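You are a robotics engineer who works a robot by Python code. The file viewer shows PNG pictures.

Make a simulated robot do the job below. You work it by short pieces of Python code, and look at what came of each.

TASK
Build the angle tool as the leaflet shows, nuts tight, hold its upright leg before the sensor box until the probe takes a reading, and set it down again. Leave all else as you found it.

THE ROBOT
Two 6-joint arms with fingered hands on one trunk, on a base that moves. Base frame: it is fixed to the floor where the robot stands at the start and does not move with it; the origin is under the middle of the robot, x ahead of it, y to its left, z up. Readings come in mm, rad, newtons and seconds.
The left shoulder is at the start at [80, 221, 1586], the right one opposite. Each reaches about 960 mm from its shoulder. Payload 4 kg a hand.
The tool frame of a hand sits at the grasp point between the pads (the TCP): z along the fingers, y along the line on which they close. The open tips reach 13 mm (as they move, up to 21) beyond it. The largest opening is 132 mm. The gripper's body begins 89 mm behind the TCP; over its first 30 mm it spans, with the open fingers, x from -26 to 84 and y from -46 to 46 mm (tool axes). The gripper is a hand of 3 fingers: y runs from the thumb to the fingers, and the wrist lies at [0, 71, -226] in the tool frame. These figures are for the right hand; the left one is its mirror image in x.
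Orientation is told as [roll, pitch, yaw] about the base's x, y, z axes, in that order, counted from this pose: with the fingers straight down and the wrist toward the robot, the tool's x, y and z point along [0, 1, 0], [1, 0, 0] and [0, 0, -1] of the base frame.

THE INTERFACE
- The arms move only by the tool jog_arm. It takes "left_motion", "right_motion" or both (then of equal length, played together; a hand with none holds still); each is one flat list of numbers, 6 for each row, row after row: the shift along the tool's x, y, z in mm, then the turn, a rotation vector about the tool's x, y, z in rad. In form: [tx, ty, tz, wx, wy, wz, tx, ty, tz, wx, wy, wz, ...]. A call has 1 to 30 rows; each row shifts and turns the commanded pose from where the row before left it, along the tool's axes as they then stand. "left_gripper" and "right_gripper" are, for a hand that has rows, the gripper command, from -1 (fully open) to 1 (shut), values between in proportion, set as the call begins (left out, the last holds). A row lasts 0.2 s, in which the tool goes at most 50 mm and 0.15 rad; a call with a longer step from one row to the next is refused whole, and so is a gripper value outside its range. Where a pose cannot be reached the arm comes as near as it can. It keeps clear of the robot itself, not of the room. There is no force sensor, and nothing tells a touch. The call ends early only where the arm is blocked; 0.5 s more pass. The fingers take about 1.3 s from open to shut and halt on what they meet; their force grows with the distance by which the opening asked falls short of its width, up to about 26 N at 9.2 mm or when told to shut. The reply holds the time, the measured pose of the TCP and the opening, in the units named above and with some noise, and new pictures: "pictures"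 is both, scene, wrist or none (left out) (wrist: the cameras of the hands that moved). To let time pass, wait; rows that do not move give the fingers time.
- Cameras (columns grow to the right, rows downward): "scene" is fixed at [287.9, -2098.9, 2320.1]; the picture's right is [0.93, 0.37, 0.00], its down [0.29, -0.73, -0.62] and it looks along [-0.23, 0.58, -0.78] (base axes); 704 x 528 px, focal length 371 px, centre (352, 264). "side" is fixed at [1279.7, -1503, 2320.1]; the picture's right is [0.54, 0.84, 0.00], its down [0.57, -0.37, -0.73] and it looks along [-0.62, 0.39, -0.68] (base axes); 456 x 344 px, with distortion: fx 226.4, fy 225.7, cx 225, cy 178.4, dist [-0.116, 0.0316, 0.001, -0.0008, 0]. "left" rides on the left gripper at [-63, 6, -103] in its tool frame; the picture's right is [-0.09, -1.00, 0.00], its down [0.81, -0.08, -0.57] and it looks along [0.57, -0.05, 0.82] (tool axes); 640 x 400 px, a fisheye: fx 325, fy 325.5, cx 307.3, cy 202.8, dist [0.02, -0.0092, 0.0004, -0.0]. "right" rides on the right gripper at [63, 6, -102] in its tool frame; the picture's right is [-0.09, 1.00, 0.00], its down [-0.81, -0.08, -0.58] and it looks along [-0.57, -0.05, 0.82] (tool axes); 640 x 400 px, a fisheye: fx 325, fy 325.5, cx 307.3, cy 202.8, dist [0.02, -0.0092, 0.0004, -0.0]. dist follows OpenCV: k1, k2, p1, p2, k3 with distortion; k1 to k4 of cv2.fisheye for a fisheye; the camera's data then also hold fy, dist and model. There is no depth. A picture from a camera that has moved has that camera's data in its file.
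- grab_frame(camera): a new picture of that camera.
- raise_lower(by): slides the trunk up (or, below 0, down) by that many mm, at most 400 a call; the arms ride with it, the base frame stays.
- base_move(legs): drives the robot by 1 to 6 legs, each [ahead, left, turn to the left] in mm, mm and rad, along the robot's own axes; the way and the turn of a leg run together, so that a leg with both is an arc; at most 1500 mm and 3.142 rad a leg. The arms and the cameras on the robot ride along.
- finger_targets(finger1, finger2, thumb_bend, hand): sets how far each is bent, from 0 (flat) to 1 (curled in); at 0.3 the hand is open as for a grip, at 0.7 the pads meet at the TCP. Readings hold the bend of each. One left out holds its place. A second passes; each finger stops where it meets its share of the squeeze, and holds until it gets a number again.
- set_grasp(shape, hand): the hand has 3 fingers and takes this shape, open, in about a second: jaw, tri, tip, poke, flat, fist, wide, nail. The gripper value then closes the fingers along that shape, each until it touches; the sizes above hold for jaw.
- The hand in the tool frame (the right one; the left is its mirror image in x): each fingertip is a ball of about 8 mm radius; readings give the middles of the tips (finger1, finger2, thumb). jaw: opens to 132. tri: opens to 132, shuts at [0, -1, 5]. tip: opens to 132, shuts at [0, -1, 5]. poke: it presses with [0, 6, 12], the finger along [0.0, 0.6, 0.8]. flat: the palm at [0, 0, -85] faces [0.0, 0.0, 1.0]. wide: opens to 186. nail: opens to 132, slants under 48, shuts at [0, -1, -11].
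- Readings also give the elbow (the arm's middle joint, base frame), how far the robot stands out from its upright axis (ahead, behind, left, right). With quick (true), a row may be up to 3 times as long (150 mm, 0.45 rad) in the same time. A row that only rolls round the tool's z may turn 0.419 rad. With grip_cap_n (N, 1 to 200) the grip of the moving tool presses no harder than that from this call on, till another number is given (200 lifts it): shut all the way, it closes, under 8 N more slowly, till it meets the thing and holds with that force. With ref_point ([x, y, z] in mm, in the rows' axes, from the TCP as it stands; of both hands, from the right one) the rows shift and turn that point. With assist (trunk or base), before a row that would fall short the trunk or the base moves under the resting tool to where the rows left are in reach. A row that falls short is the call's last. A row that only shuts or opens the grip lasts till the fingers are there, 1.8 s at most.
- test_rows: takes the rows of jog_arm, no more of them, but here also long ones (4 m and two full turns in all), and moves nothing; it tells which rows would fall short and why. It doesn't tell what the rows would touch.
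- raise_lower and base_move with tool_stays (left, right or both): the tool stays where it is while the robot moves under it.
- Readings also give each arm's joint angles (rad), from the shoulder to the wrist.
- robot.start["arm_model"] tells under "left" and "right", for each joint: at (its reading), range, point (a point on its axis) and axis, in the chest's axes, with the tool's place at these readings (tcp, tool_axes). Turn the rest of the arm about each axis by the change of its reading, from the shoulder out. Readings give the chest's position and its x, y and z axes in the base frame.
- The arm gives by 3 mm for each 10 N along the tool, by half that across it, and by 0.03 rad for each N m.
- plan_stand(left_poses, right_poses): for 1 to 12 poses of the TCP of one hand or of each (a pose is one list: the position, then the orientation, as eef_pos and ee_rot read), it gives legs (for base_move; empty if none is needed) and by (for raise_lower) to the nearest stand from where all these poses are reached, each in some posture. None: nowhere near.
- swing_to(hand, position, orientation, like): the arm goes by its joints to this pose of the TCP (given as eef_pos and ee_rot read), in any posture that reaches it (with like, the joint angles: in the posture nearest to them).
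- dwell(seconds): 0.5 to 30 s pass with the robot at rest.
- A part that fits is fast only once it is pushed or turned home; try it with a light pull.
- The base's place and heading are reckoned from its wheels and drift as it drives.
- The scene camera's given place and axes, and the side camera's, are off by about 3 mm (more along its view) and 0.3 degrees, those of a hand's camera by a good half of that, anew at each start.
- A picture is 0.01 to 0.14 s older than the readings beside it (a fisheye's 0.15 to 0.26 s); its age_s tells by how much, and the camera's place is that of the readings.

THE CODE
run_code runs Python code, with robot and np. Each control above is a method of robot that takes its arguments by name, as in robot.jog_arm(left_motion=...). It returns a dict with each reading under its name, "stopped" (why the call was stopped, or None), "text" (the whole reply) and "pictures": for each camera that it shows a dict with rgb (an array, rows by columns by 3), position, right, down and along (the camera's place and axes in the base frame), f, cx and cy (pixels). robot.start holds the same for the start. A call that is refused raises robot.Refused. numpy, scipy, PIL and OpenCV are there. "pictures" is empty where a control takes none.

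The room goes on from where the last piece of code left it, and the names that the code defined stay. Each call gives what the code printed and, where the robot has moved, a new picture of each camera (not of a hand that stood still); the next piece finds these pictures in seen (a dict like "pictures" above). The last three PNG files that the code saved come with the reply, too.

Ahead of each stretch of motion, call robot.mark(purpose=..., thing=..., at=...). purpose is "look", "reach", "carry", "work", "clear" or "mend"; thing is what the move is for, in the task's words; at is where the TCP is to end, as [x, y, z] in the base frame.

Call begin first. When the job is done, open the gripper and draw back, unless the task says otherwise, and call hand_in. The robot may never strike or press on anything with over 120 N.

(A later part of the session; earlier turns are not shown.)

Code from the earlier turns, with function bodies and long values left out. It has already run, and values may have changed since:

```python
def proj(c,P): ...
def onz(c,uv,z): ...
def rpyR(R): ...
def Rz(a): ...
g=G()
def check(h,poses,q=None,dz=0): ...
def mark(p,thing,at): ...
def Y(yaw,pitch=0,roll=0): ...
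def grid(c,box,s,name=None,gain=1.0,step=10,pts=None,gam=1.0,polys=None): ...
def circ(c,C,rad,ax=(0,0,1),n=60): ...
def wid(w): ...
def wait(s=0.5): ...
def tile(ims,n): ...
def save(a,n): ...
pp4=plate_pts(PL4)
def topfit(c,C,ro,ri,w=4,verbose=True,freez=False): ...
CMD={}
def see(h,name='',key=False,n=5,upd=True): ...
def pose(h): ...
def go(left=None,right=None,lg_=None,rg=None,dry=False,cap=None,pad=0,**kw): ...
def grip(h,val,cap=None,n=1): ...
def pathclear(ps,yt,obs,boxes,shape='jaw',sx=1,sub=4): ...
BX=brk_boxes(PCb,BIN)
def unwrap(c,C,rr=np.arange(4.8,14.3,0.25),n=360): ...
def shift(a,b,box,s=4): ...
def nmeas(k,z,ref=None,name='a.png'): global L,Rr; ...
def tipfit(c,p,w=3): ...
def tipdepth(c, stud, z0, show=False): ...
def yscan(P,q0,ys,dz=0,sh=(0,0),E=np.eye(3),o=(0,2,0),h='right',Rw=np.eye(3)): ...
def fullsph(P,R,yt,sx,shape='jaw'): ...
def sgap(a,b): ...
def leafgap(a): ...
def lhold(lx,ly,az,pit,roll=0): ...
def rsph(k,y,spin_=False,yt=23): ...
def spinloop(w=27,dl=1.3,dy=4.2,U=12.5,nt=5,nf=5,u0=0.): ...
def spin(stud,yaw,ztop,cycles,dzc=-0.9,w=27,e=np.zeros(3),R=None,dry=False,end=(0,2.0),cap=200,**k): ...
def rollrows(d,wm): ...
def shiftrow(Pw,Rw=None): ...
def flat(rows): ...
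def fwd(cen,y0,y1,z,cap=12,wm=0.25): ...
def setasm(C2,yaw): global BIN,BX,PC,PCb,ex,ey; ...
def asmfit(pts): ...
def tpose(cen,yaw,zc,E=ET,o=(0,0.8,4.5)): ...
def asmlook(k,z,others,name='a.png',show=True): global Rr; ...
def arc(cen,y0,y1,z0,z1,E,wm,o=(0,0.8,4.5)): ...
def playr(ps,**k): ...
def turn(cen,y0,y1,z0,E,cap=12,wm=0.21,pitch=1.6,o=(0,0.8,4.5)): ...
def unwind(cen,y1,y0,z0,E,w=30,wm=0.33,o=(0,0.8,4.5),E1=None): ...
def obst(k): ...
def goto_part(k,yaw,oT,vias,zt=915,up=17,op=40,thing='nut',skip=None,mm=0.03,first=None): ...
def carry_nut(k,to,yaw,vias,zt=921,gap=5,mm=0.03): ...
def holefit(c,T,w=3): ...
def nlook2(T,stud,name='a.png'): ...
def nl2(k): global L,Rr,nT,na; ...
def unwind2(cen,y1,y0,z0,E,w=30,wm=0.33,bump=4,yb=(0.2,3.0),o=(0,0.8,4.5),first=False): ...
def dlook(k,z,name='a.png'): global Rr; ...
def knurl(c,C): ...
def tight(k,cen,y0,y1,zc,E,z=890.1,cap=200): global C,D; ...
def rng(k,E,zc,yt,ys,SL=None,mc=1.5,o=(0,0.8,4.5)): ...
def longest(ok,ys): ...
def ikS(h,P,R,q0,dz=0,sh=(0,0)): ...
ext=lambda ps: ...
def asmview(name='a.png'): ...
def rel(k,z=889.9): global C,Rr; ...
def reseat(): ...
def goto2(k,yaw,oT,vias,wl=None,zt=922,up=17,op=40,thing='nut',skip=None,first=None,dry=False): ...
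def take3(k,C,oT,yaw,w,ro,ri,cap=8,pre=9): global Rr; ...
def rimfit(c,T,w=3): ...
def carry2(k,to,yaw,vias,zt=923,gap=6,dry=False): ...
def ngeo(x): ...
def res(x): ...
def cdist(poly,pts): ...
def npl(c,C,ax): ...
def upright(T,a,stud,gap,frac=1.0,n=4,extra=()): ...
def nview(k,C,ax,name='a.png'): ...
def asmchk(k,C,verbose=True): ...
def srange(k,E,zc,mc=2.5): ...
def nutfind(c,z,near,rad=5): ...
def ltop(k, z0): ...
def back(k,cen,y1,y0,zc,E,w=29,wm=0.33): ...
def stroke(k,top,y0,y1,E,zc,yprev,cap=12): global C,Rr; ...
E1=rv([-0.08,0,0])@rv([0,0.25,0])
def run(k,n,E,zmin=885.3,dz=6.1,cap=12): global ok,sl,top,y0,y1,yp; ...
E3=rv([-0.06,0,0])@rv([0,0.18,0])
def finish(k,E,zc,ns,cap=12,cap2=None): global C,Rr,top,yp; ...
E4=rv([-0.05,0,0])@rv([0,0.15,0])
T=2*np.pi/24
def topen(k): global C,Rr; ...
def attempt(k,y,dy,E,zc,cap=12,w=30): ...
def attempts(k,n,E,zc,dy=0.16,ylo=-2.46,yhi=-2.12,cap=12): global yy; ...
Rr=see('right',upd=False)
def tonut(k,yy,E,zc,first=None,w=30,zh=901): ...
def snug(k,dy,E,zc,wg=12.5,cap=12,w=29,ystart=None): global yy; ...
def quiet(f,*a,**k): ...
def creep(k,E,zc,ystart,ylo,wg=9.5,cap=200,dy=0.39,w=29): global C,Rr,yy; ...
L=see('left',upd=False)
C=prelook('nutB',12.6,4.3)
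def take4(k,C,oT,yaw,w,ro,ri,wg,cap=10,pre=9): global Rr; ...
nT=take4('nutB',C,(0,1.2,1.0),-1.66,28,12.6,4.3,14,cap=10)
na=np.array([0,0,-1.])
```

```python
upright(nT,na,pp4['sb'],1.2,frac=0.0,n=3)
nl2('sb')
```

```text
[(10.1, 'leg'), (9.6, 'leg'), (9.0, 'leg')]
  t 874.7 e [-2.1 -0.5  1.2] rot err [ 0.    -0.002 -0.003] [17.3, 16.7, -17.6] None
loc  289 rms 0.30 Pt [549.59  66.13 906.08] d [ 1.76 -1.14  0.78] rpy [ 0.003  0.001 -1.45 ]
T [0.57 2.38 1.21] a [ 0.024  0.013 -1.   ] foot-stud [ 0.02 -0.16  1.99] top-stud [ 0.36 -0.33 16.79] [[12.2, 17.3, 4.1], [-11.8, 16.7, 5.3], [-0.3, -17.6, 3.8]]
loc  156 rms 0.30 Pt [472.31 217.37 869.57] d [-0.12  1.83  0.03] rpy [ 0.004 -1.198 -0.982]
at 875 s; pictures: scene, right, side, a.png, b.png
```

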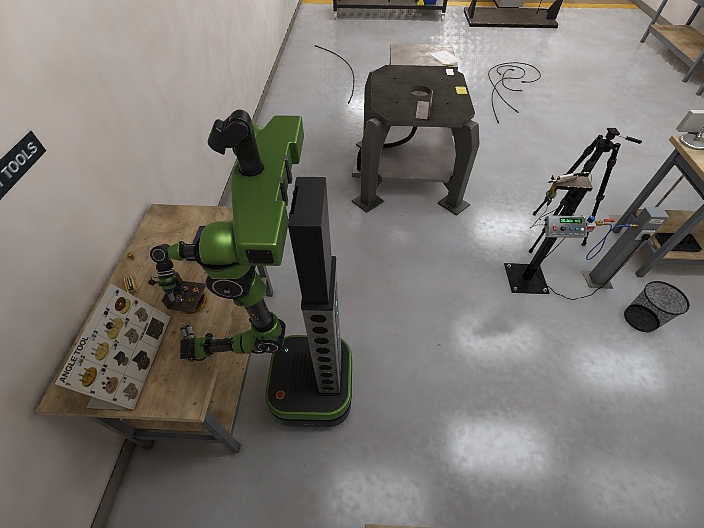

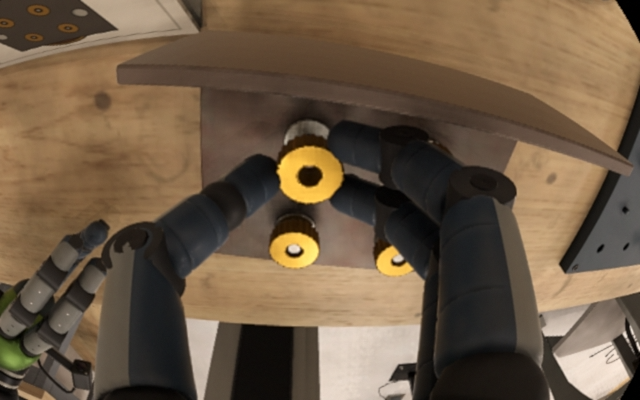

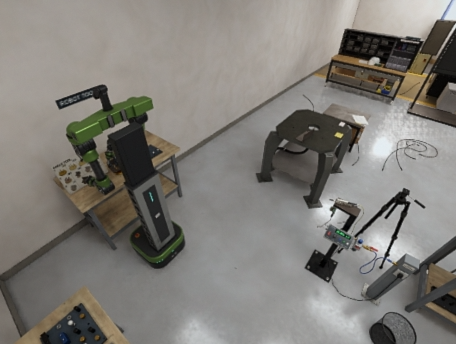

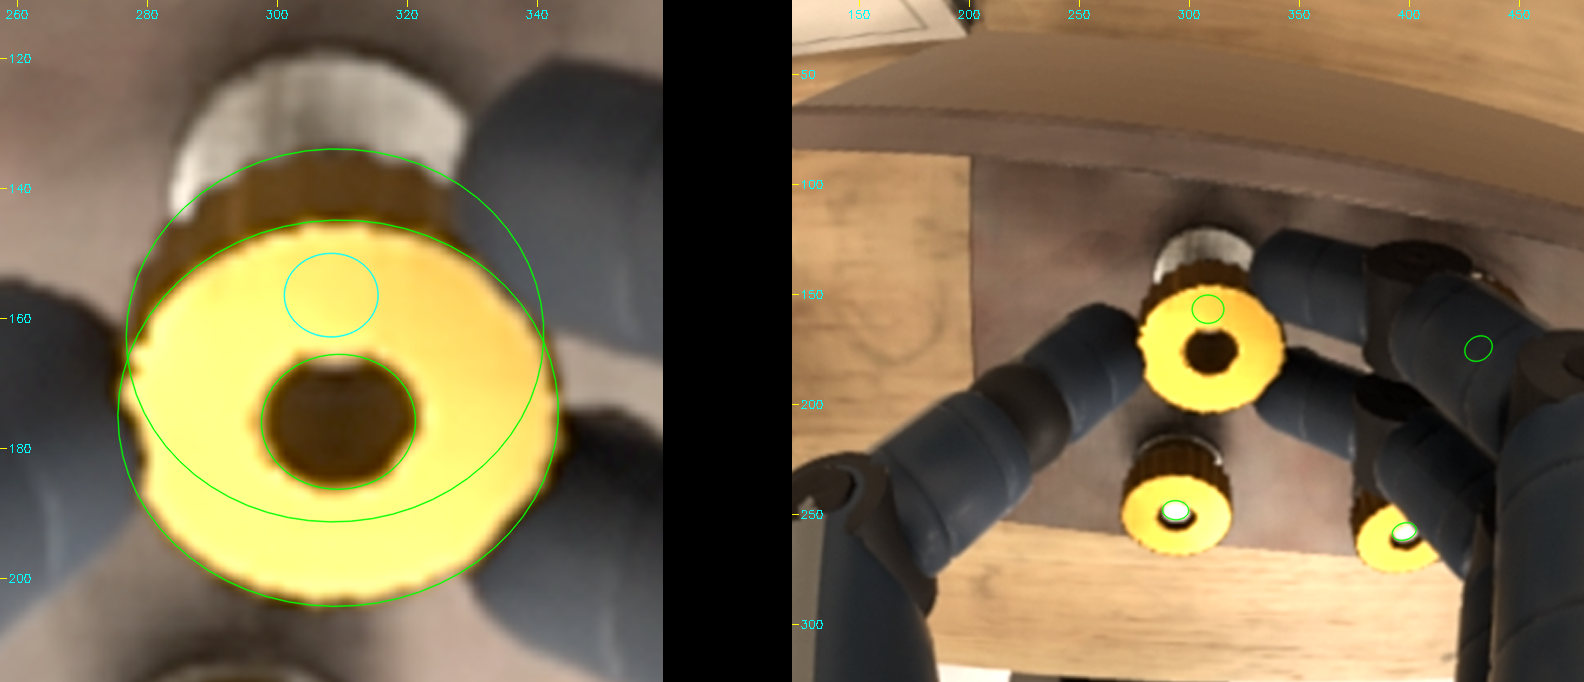

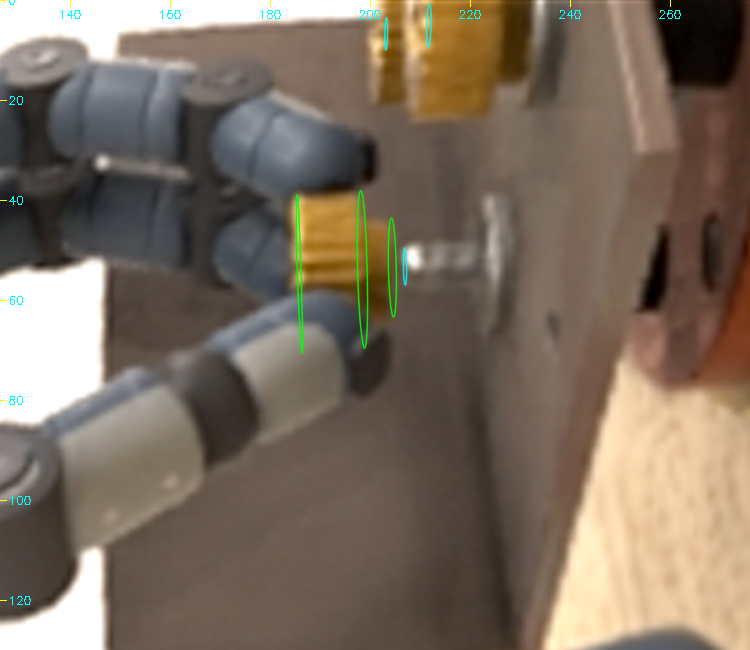

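```python
P,R=pose('right')
ps=[(P+[-0.5,0.1,z],R) for z in (-1.0,-3.2,-5.6,-8.0,-9.8,-10.9)]
playr(ps); nl2('sb'); print(Rr['Pt']-CMD['right'][0], (Rr['Pt']+Rr['Rt']@nT))
```

```text
t 876.3 e [-0.9 -0.6  2.2] rot err [ 0.001 -0.005 -0.002] [16.8, 16.7, -16.1] None
loc  285 rms 0.26 Pt [548.99  66.36 895.29] d [ 0.2  -1.19 -0.18] rpy [ 0.005  0.001 -1.45 ]
T [0.14 2.37 1.21] a [-0.485 -0.237 -0.842] foot-stud [ 6.95 -2.75 -6.42] top-stud [-0.66 -0.14  6.  ] [[11.3, 16.8, 4.7], [-11.8, 16.7, 5.3], [-0.2, -16.1, 3.5]]
loc  151 rms 0.30 Pt [472.12 217.14 869.66] d [-0.07  1.75  0.09] rpy [ 0.005 -1.198 -0.983]
[-0.908 -1.045  2.177] [549.425  64.027 894.08 ]
at 876 s; pictures: scene, right, side, a.png, b.png
```

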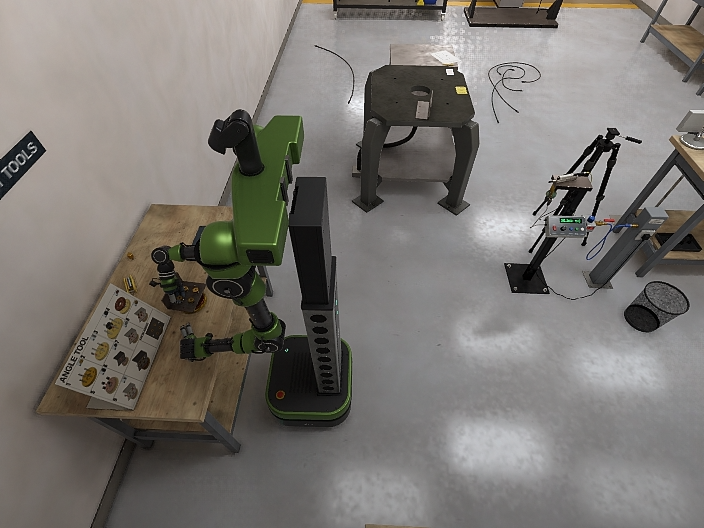

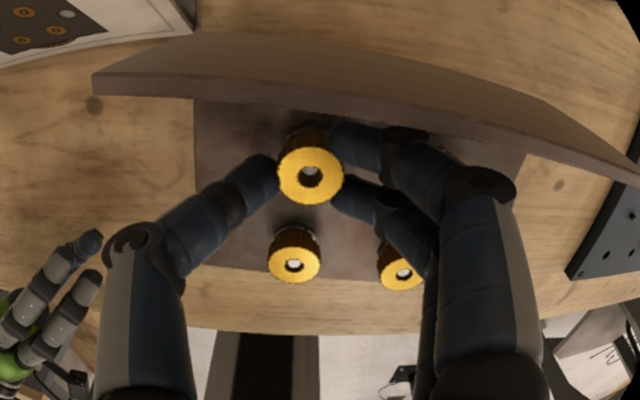

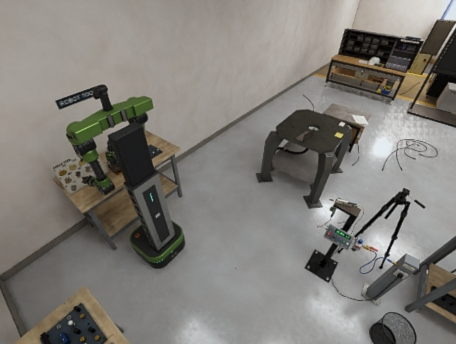

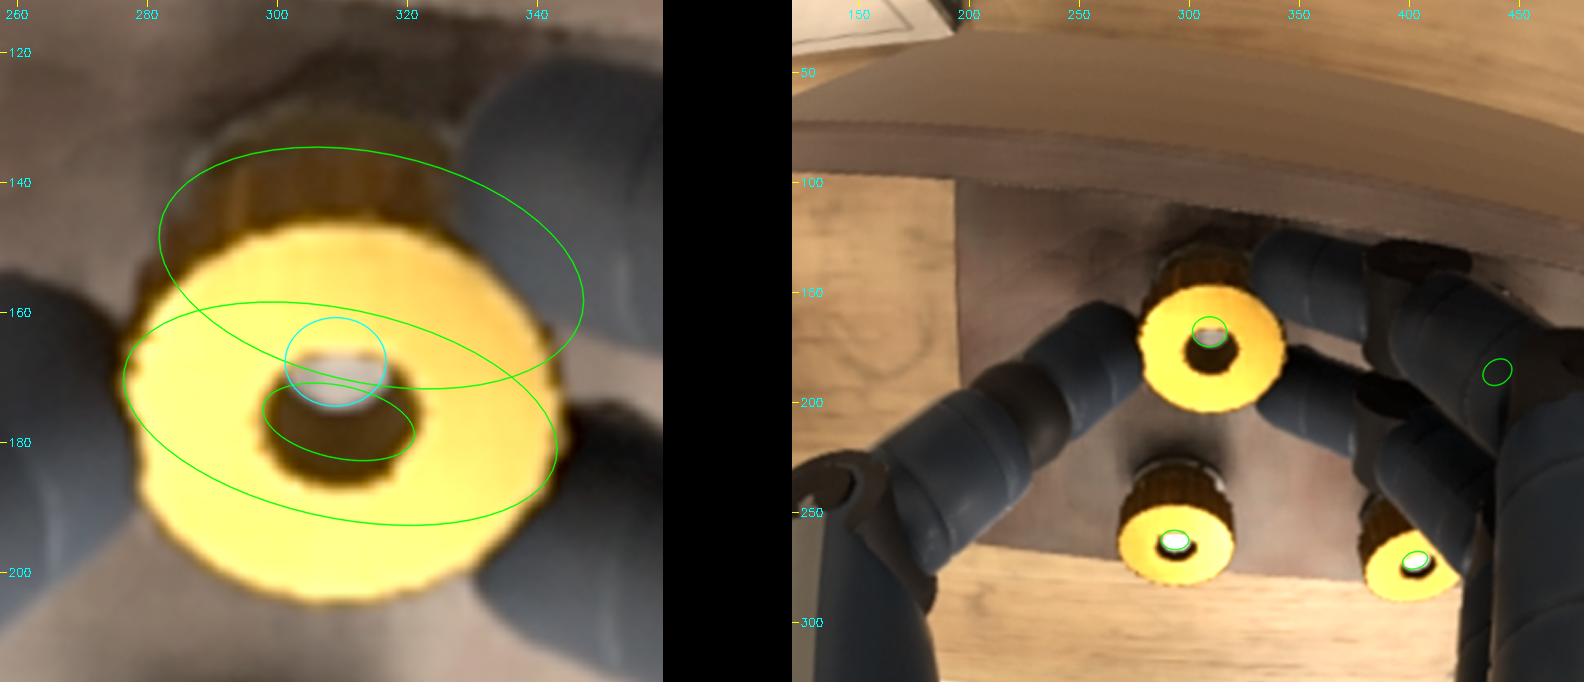

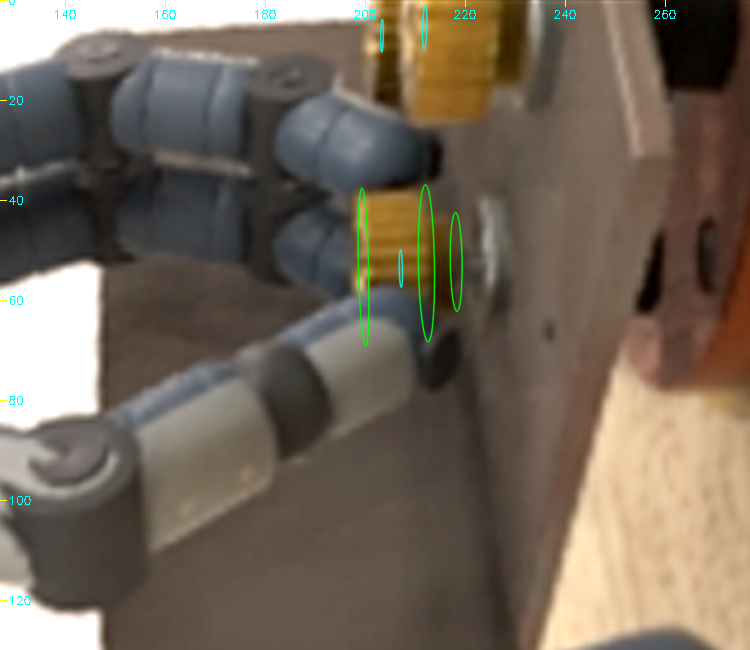

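```python
na=np.array([0,0,-1.]); P,R=pose('right'); Cn=P+R@nT
k0=knurl(Rr,Rr['Pt']+Rr['Rt']@nT)
ob=obst('sb')
def turnps(dy,n):
    u=np.r_[0.6,np.ones(n-2),0.6]; t=np.cumsum(u)/u.sum()
    return [(Cn+[0,0,-0.25*dy*s]-Rz(-dy*s)@R@nT,Rz(-dy*s)@R) for s in t]
for dy in (0.5,0.6,0.7,0.8):
    ps=turnps(dy,6); print(dy,pathclear([(P,R)]+ps,17,ob,BX),check('right',ps)['margin'])
print(srange('sb',E1,888.3))
```

```text
0.5 [(6.5, 'flat'), (6.5, 'flat'), (6.5, 'flat'), (6.4, 'flat'), (6.4, 'flat'), (6.4, 'flat')] 0.49
0.6 [(6.5, 'flat'), (6.5, 'flat'), (6.4, 'flat'), (6.4, 'flat'), (6.4, 'flat'), (6.4, 'flat')] 0.5
0.7 [(6.5, 'flat'), (6.5, 'flat'), (6.4, 'flat'), (6.4, 'flat'), (6.4, 'flat'), (6.3, 'flat')] 0.51
0.8 [(6.5, 'flat'), (6.5, 'flat'), (6.4, 'flat'), (6.4, 'flat'), (6.3, 'flat'), (3.1, 'leg')] 0.52
(-0.98, -2.4, 3.9)
at 876 s; pictures: none, as the robot has not moved
```

```python
ps=turnps(0.76,6); mark('work','nut',ps[-1][0]); playr(ps)
Rr=see('right',upd=False); C=nutfind(Rr,894.4,pp4['sb']); k1=knurl(Rr,C)
print('slip',(k1[0]-k0[0]-(k1[2]-k0[2])+T/2)%T-T/2,k0,k1,C-pp4['sb'],tipdepth(Rr,C,894.4),Rr['Pt']-CMD['right'][0])
top=894.3; yp=-2.21; g.turned=0.74
```

```text
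t 878.1 e [-0.9  0.5  2.1] rot err [-0.     0.003  0.001] [17.7, 16.7, -16.1] None
loc  191 rms 0.46 Pt [550.21  66.91 894.49] d [ 0.15 -1.2  -0.72] rpy [-0.    -0.    -2.202]
slip -0.00209160957099061 (-0.08571219865649671, 2.949926828692741, np.float64(-1.4500150747408669)) (-0.054261340409652005, 4.351044425952341, np.float64(-2.20187077032048)) [-0.932  0.208  6.32 ] (5.98, 0.42) [-1.416 -0.145  1.569]
at 878 s; pictures: scene, right, side
```

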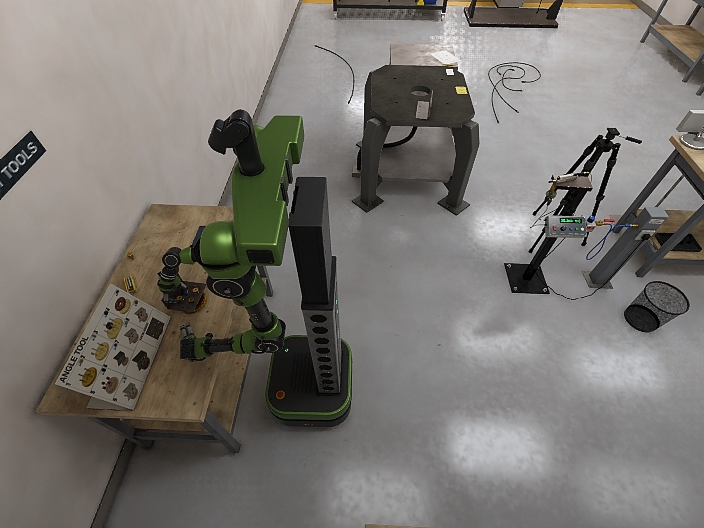

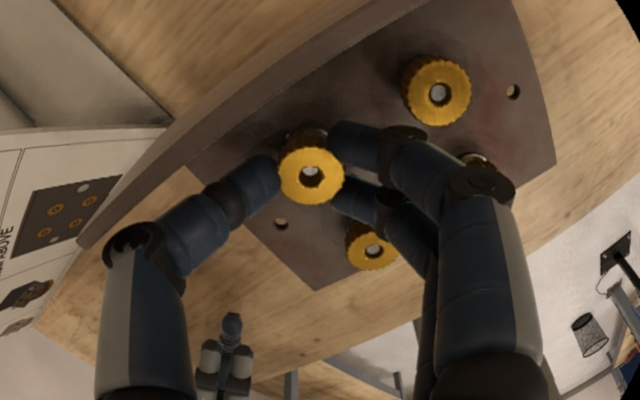

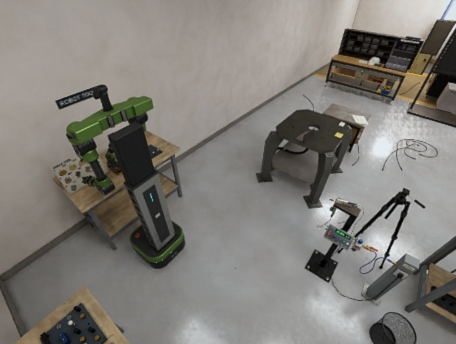

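```python
run('sb',4,E1)
print(top,g.turned,tipdepth(Rr,C,top))
```

```text
>> top 894.3 hand -1.40 slip -0.103 amp 3.1 3.5 in tool [ 2.4  1.1 -0.5] [ 1.6  1.8 -1.7] asm -0.113 [522.1  40.2]
>> top 894.0 hand -1.40 slip 0.125 amp 3.6 3.1 in tool [ 0.4  2.  -1.5] [ 1.9  0.9 -1.4] asm -0.116 [521.   39.5]
>> top 893.8 hand -1.41 slip 0.088 amp 4.0 3.0 in tool [2.6 0.8 0.2] [ 1.1  1.5 -2.2] asm -0.116 [521.3  39.6]
>> top 893.5 hand -1.41 slip 0.116 amp 3.9 3.8 in tool [ 1.3  0.6 -0.8] [ 2.   1.3 -2.8] asm -0.114 [521.6  40.2]
893.217746386975 6.18 (1.52, 0.06)
at 897 s; pictures: scene, right, side
```

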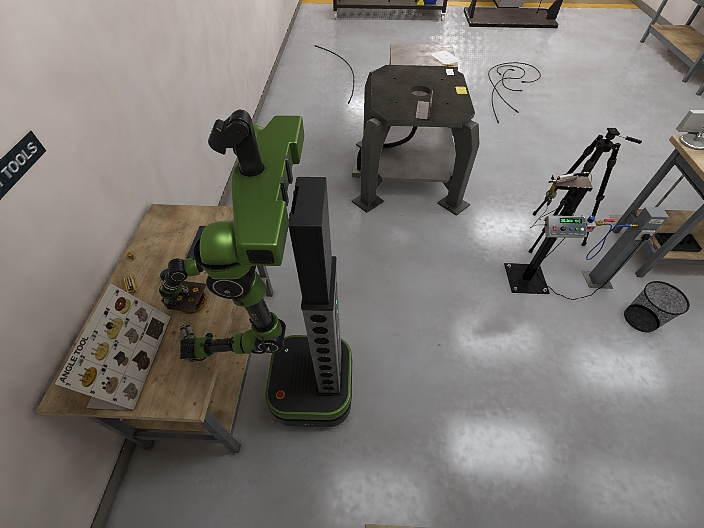

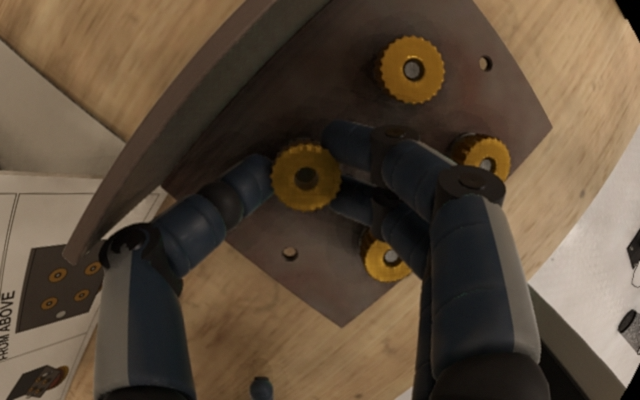

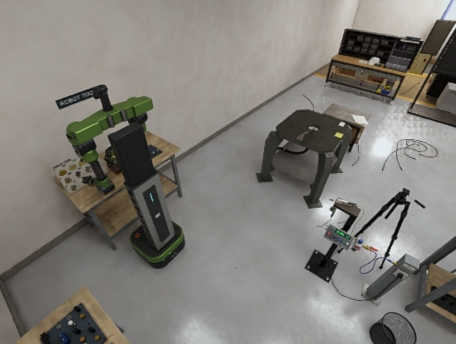

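```python
def lside(k,name='b.png',zs=(894.5,889.8)):
    global L
    L=see('left',upd=False); u=proj(L,pp4[k])
    pl=[(circ(L,np.r_[pp4[k][:2],zs[0]],12.7),(255,0,0)),(circ(L,np.r_[pp4[k][:2],zs[1]],12.7),(0,255,0)),(circ(L,np.r_[pp4[k][:2],875],11.5),(0,255,255))]
    bx=(u[0]-35,max(0,u[1]-45),u[0]+40,max(0,u[1]-45)+80)
    save(tile([grid(L,bx,10,None,1.7,gam=0.8,step=10),grid(L,bx,10,None,1.7,gam=0.8,polys=pl,step=10)],2),name)
lside('sb')
u=proj(Rr,C); grid(Rr,(u[0]-50,u[1]-50,u[0]+50,u[1]+50),7,'a.png',2.5,gam=0.8);
```

```text
loc  126 rms 0.32 Pt [471.89 217.68 869.75] d [-0.16  2.05  0.07] rpy [ 0.005 -1.198 -0.983]
at 897 s; pictures: b.png, a.png
```

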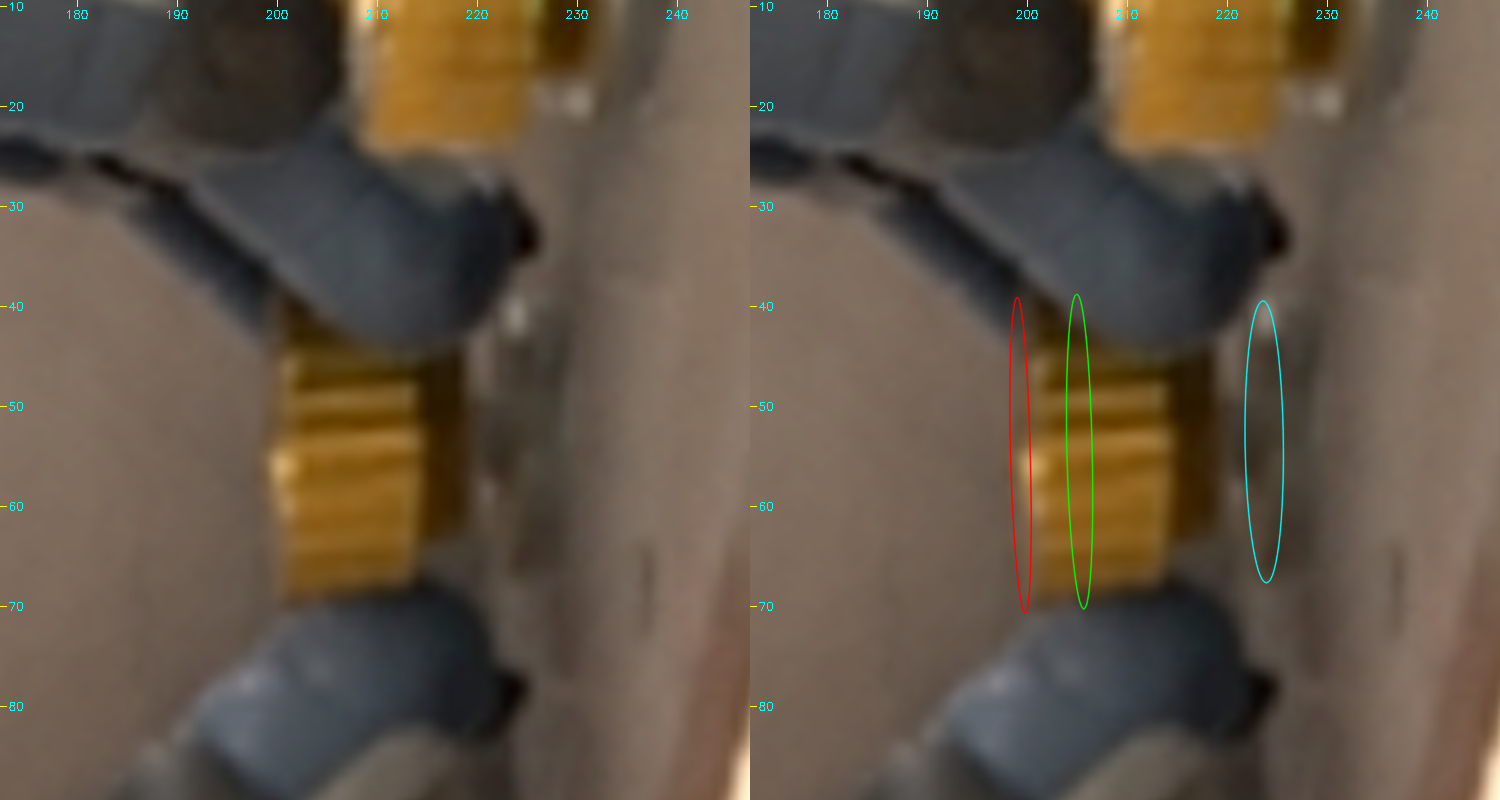

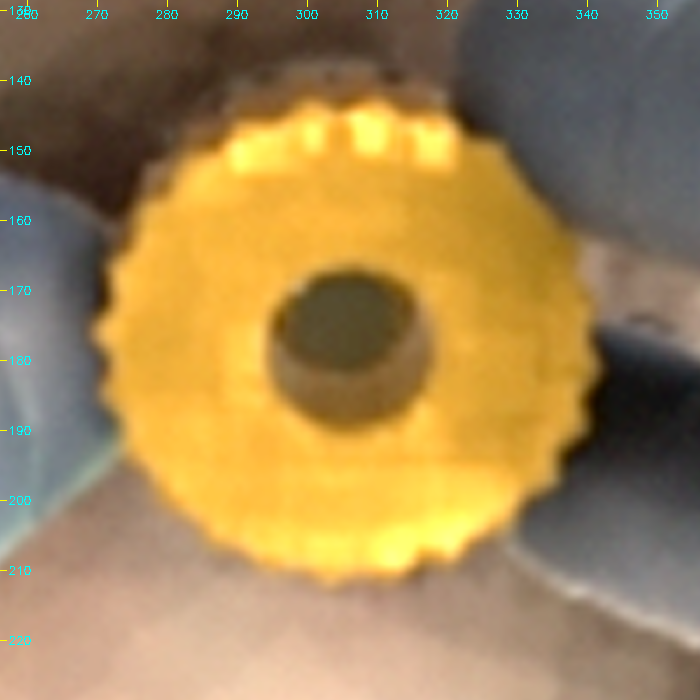

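```python
run('sb',7,E1)
print(top,g.turned); lside('sb')
```

```text
>> top 893.2 hand -1.41 slip -0.027 amp 3.6 3.3 in tool [ 2.6  1.1 -1.7] [ 0.9  1.3 -1.7] asm -0.114 [522.   40.2]
>> top 892.9 hand -1.42 slip -0.096 amp 3.7 3.4 in tool [ 1.5  1.5 -1.1] [ 2.4  1.6 -2.2] asm -0.117 [521.   39.5]
>> top 892.7 hand -1.41 slip 0.070 amp 3.6 2.3 in tool [ 1.4  1.5 -1. ] [ 1.4  1.7 -1.7] asm -0.118 [520.8  39.4]
>> top 892.4 hand -1.41 slip -0.115 amp 4.1 2.7 in tool [ 3.1  1.5 -0.6] [ 1.4  1.8 -2.1] asm -0.118 [521.3  39.5]
>> top 892.1 hand -1.42 slip -0.043 amp 3.5 3.3 in tool [ 0.7  0.9 -1.3] [ 1.5  1.3 -2.6] asm -0.119 [521.   39.2]
>> top 891.9 hand -1.41 slip -0.068 amp 3.3 2.2 in tool [1.6 2.4 0.6] [ 1.   2.6 -1.4] asm -0.120 [521.2  39. ]
halt False -0.06779423468721554
891.5943659674376 14.339999999999996
loc  148 rms 0.30 Pt [472.43 217.93 869.5 ] d [ 0.02  2.11 -0.07] rpy [ 0.004 -1.198 -0.981]
at 928 s; pictures: scene, right, side, b.png
```

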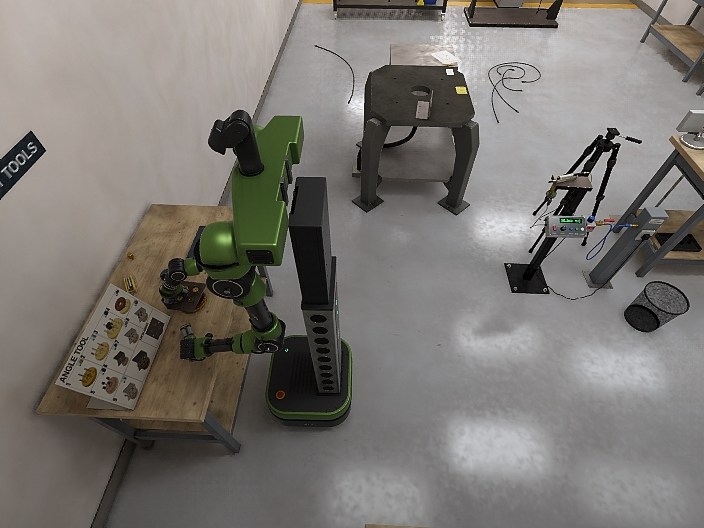

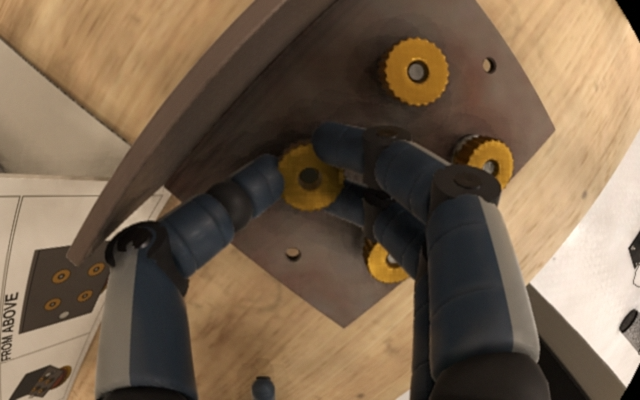

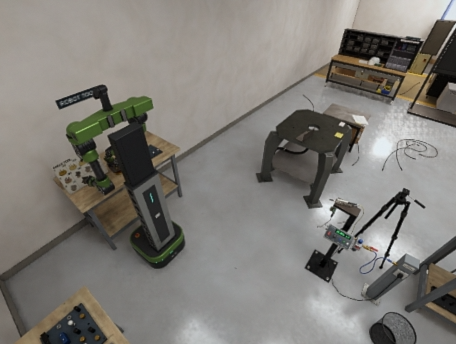

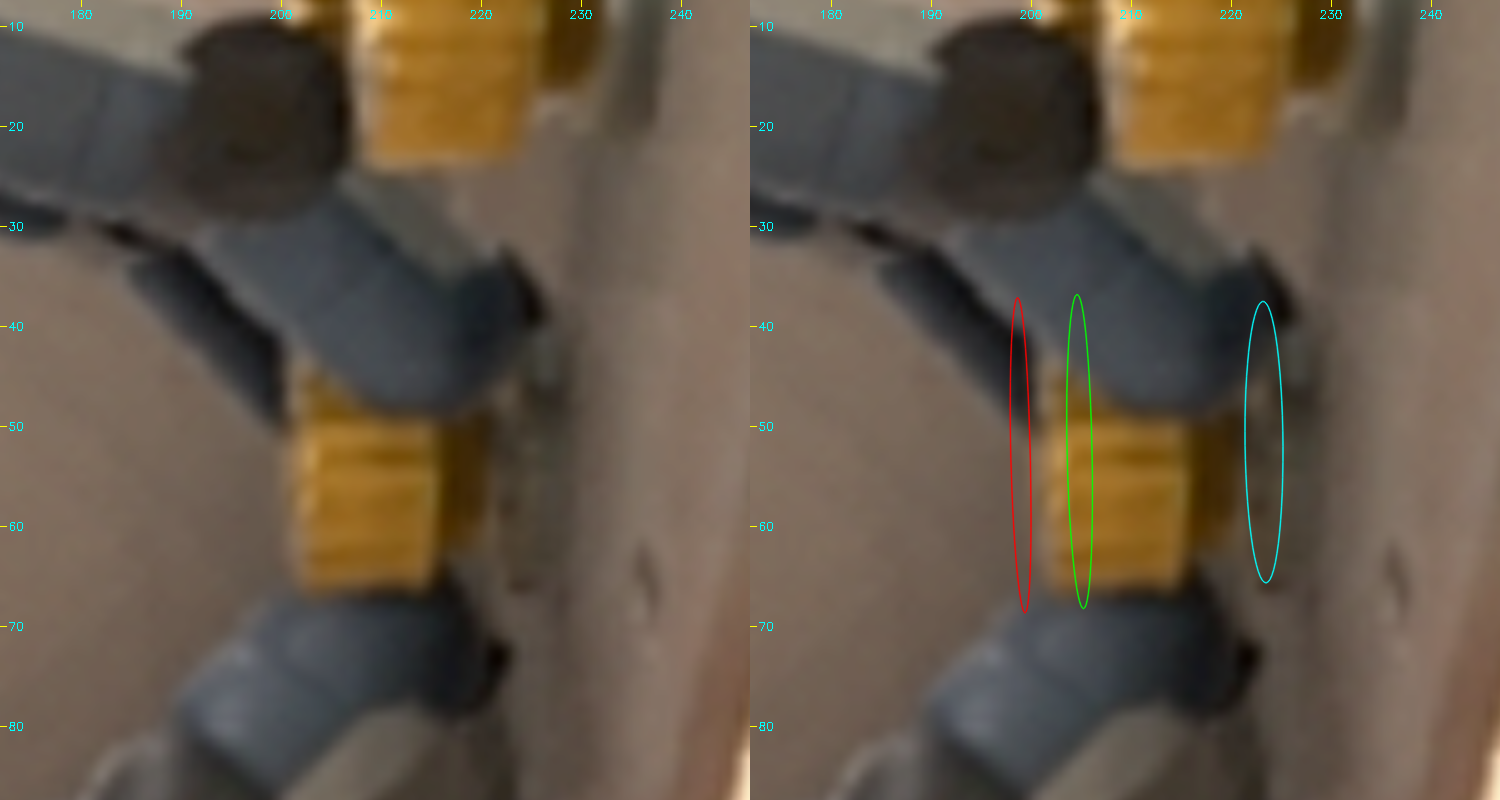

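```python
def turn(cen,y0,y1,z0,E,cap=200,wm=0.21,pitch=1.6,o=(0,0.8,4.5)):
    p0=tpose(cen,y0,z0,E,o); playr([(p0[0]+[0,0,0.15],p0[1]),p0]+arc(cen,y0,y1,z0,z0-pitch*(y0-y1)/2/np.pi,E,wm,o),right_gripper=wid(10.5),grip_cap_n=200)
top=891.8
run('sb',4,E1,zmin=885.5)
print(top,g.turned); lside('sb')
```

```text
>> top 891.8 hand -1.39 slip 0.048 amp 4.0 2.9 in tool [ 0.8  0.9 -3.1] [ 2.   2.1 -3.1] asm -0.116 [520.6  38.4]
>> top 891.5 hand -1.39 slip -0.011 amp 4.1 1.8 in tool [ 1.6  1.3 -2. ] [ 2.4  1.1 -2.6] asm -0.116 [520.3  37.9]
>> top 891.3 hand -1.39 slip 0.069 amp 3.3 3.1 in tool [ 0.5  1.3 -0.3] [ 1.1  2.  -1.8] asm -0.114 [520.8  38.3]
>> top 891.0 hand -1.42 slip -0.112 amp 3.7 3.5 in tool [1.6 0.5 0.8] [ 0.5  1.2 -2.1] asm -0.116 [520.7  38.1]
890.7296830077071 19.719999999999995
loc  146 rms 0.30 Pt [472.47 217.42 869.56] d [-0.07  1.85  0.01] rpy [ 0.004 -1.198 -0.982]
at 948 s; pictures: scene, right, side, b.png
```

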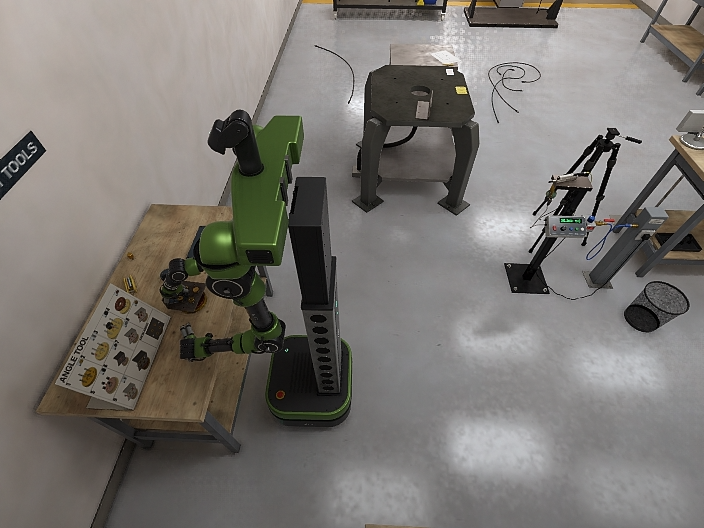

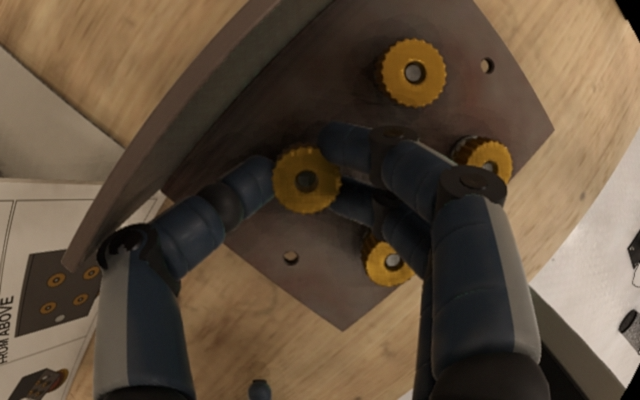

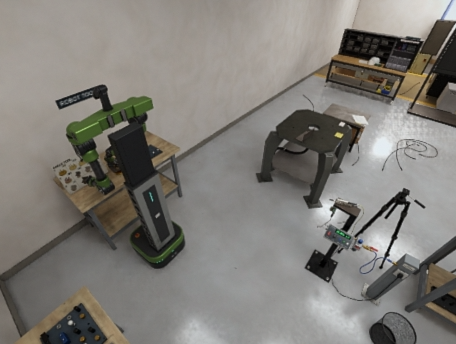

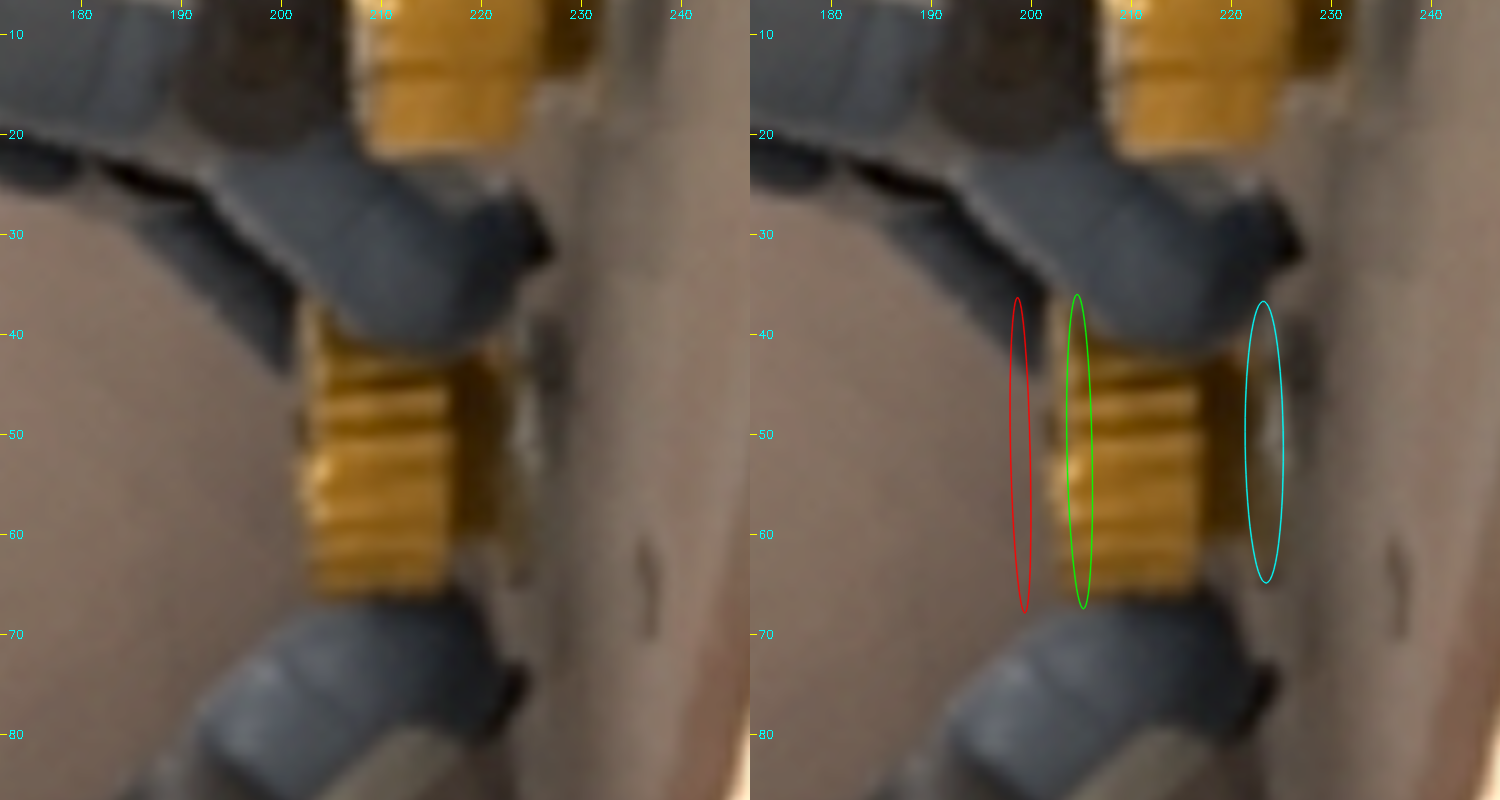

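```python
top=890.9
run('sb',3,E3,zmin=885.0)
print(top,g.turned); lside('sb')
```

```text
>> top 890.9 hand -1.26 slip 0.028 amp 3.1 3.5 in tool [ 0.8  0.4 -0.6] [ 1.7  1.7 -2.5] asm -0.115 [520.   37.8]
>> top 890.7 hand -1.27 slip 0.046 amp 4.0 3.3 in tool [ 1.   0.3 -0.7] [ 1.6  1.6 -2.5] asm -0.116 [520.   37.6]
>> top 890.4 hand -1.26 slip 0.000 amp 3.0 3.5 in tool [ 0.9  1.1 -1.7] [ 1.4  1.7 -2.1] asm -0.114 [519.5  37.4]
890.1778344457204 23.349999999999998
loc  150 rms 0.31 Pt [472.4  217.42 869.5 ] d [-0.23  1.88  0.07] rpy [ 0.003 -1.198 -0.982]
at 964 s; pictures: scene, right, side, b.png
```

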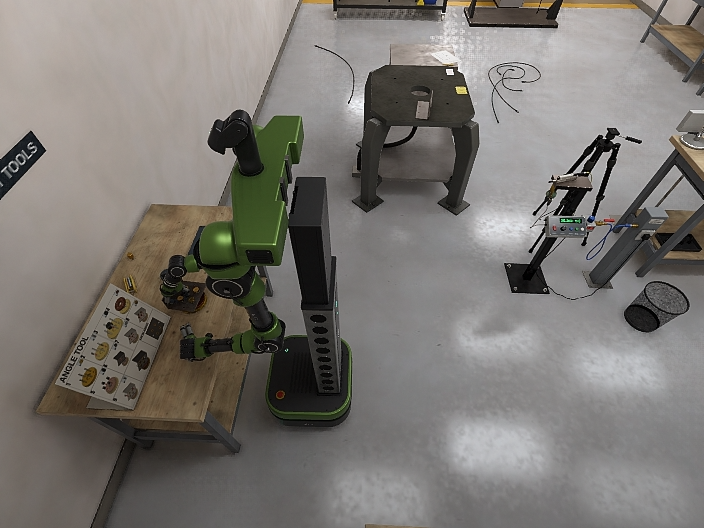

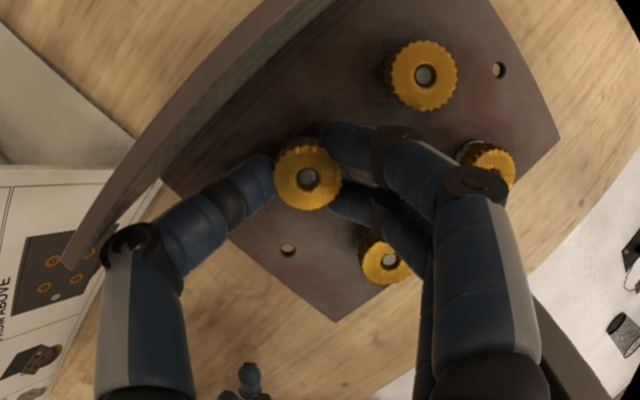

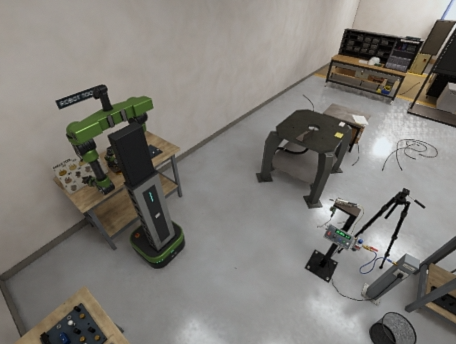

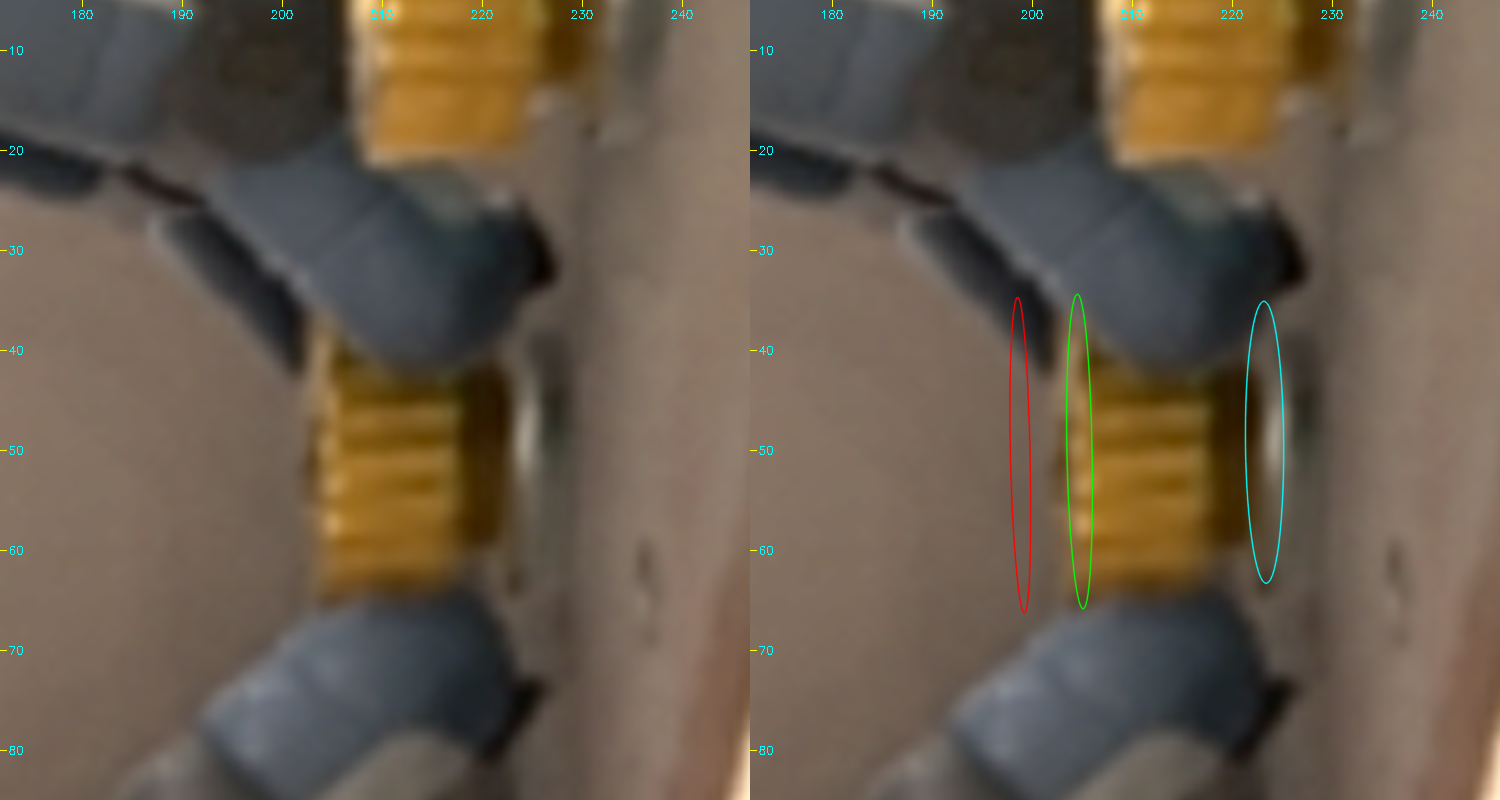

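```python
def turn(cen,y0,y1,z0,E,cap=200,wm=0.21,pitch=1.6,o=(0,0.8,4.5)):
    p0=tpose(cen,y0,z0,E,o); playr([(p0[0]+[0,0,0.15],p0[1]),p0]+arc(cen,y0,y1,z0,z0-0.1,E,0.2,o),right_gripper=wid(9.5),grip_cap_n=200)
for i in range(4):
    mark('work','nut',tpose(pp4['sb'],-2.33,884.7,E4)[0])
    ok,sl=quiet(stroke,'sb',top,-1.15,-2.33,E4,884.75,yp); yp=-2.33; g.turned+=1.14; top=max(top-0.22,889.7)
    print(Rr['tips'][:,1],rpyR(Rr['Rt'])[2]-rpyR(CMD['right'][1])[2])
    if not ok or abs(sl-0.025)>0.05: break
print(top,g.turned); lside('sb')
```

```text
>> top 890.2 hand -1.17 slip 0.063 amp 2.7 4.0 in tool [ 0.1  0.7 -0.6] [ 1.8  1.7 -1.5] asm -0.113 [520.2  37.9]
[ 16.   13.7 -16.8] 0.0050429475254913925
>> top 890.0 hand -1.17 slip 0.059 amp 2.8 3.2 in tool [ 1.3  2.1 -1.2] [ 1.6  1.5 -0.7] asm -0.114 [520.3  37.6]
[ 16.3  14.2 -16.3] 0.008776328223061292
>> top 889.7 hand -1.17 slip -0.075 amp 3.4 3.7 in tool [1.5 1.5 0.4] [ 0.9  1.9 -0.3] asm -0.116 [519.8  37.2]
[ 14.9  14.8 -16.5] 0.008262401139853104
889.7 26.77
loc  143 rms 0.32 Pt [472.56 217.5  869.41] d [-0.01  1.83 -0.02] rpy [ 0.003 -1.198 -0.981]
at 978 s; pictures: scene, side, b.png
```

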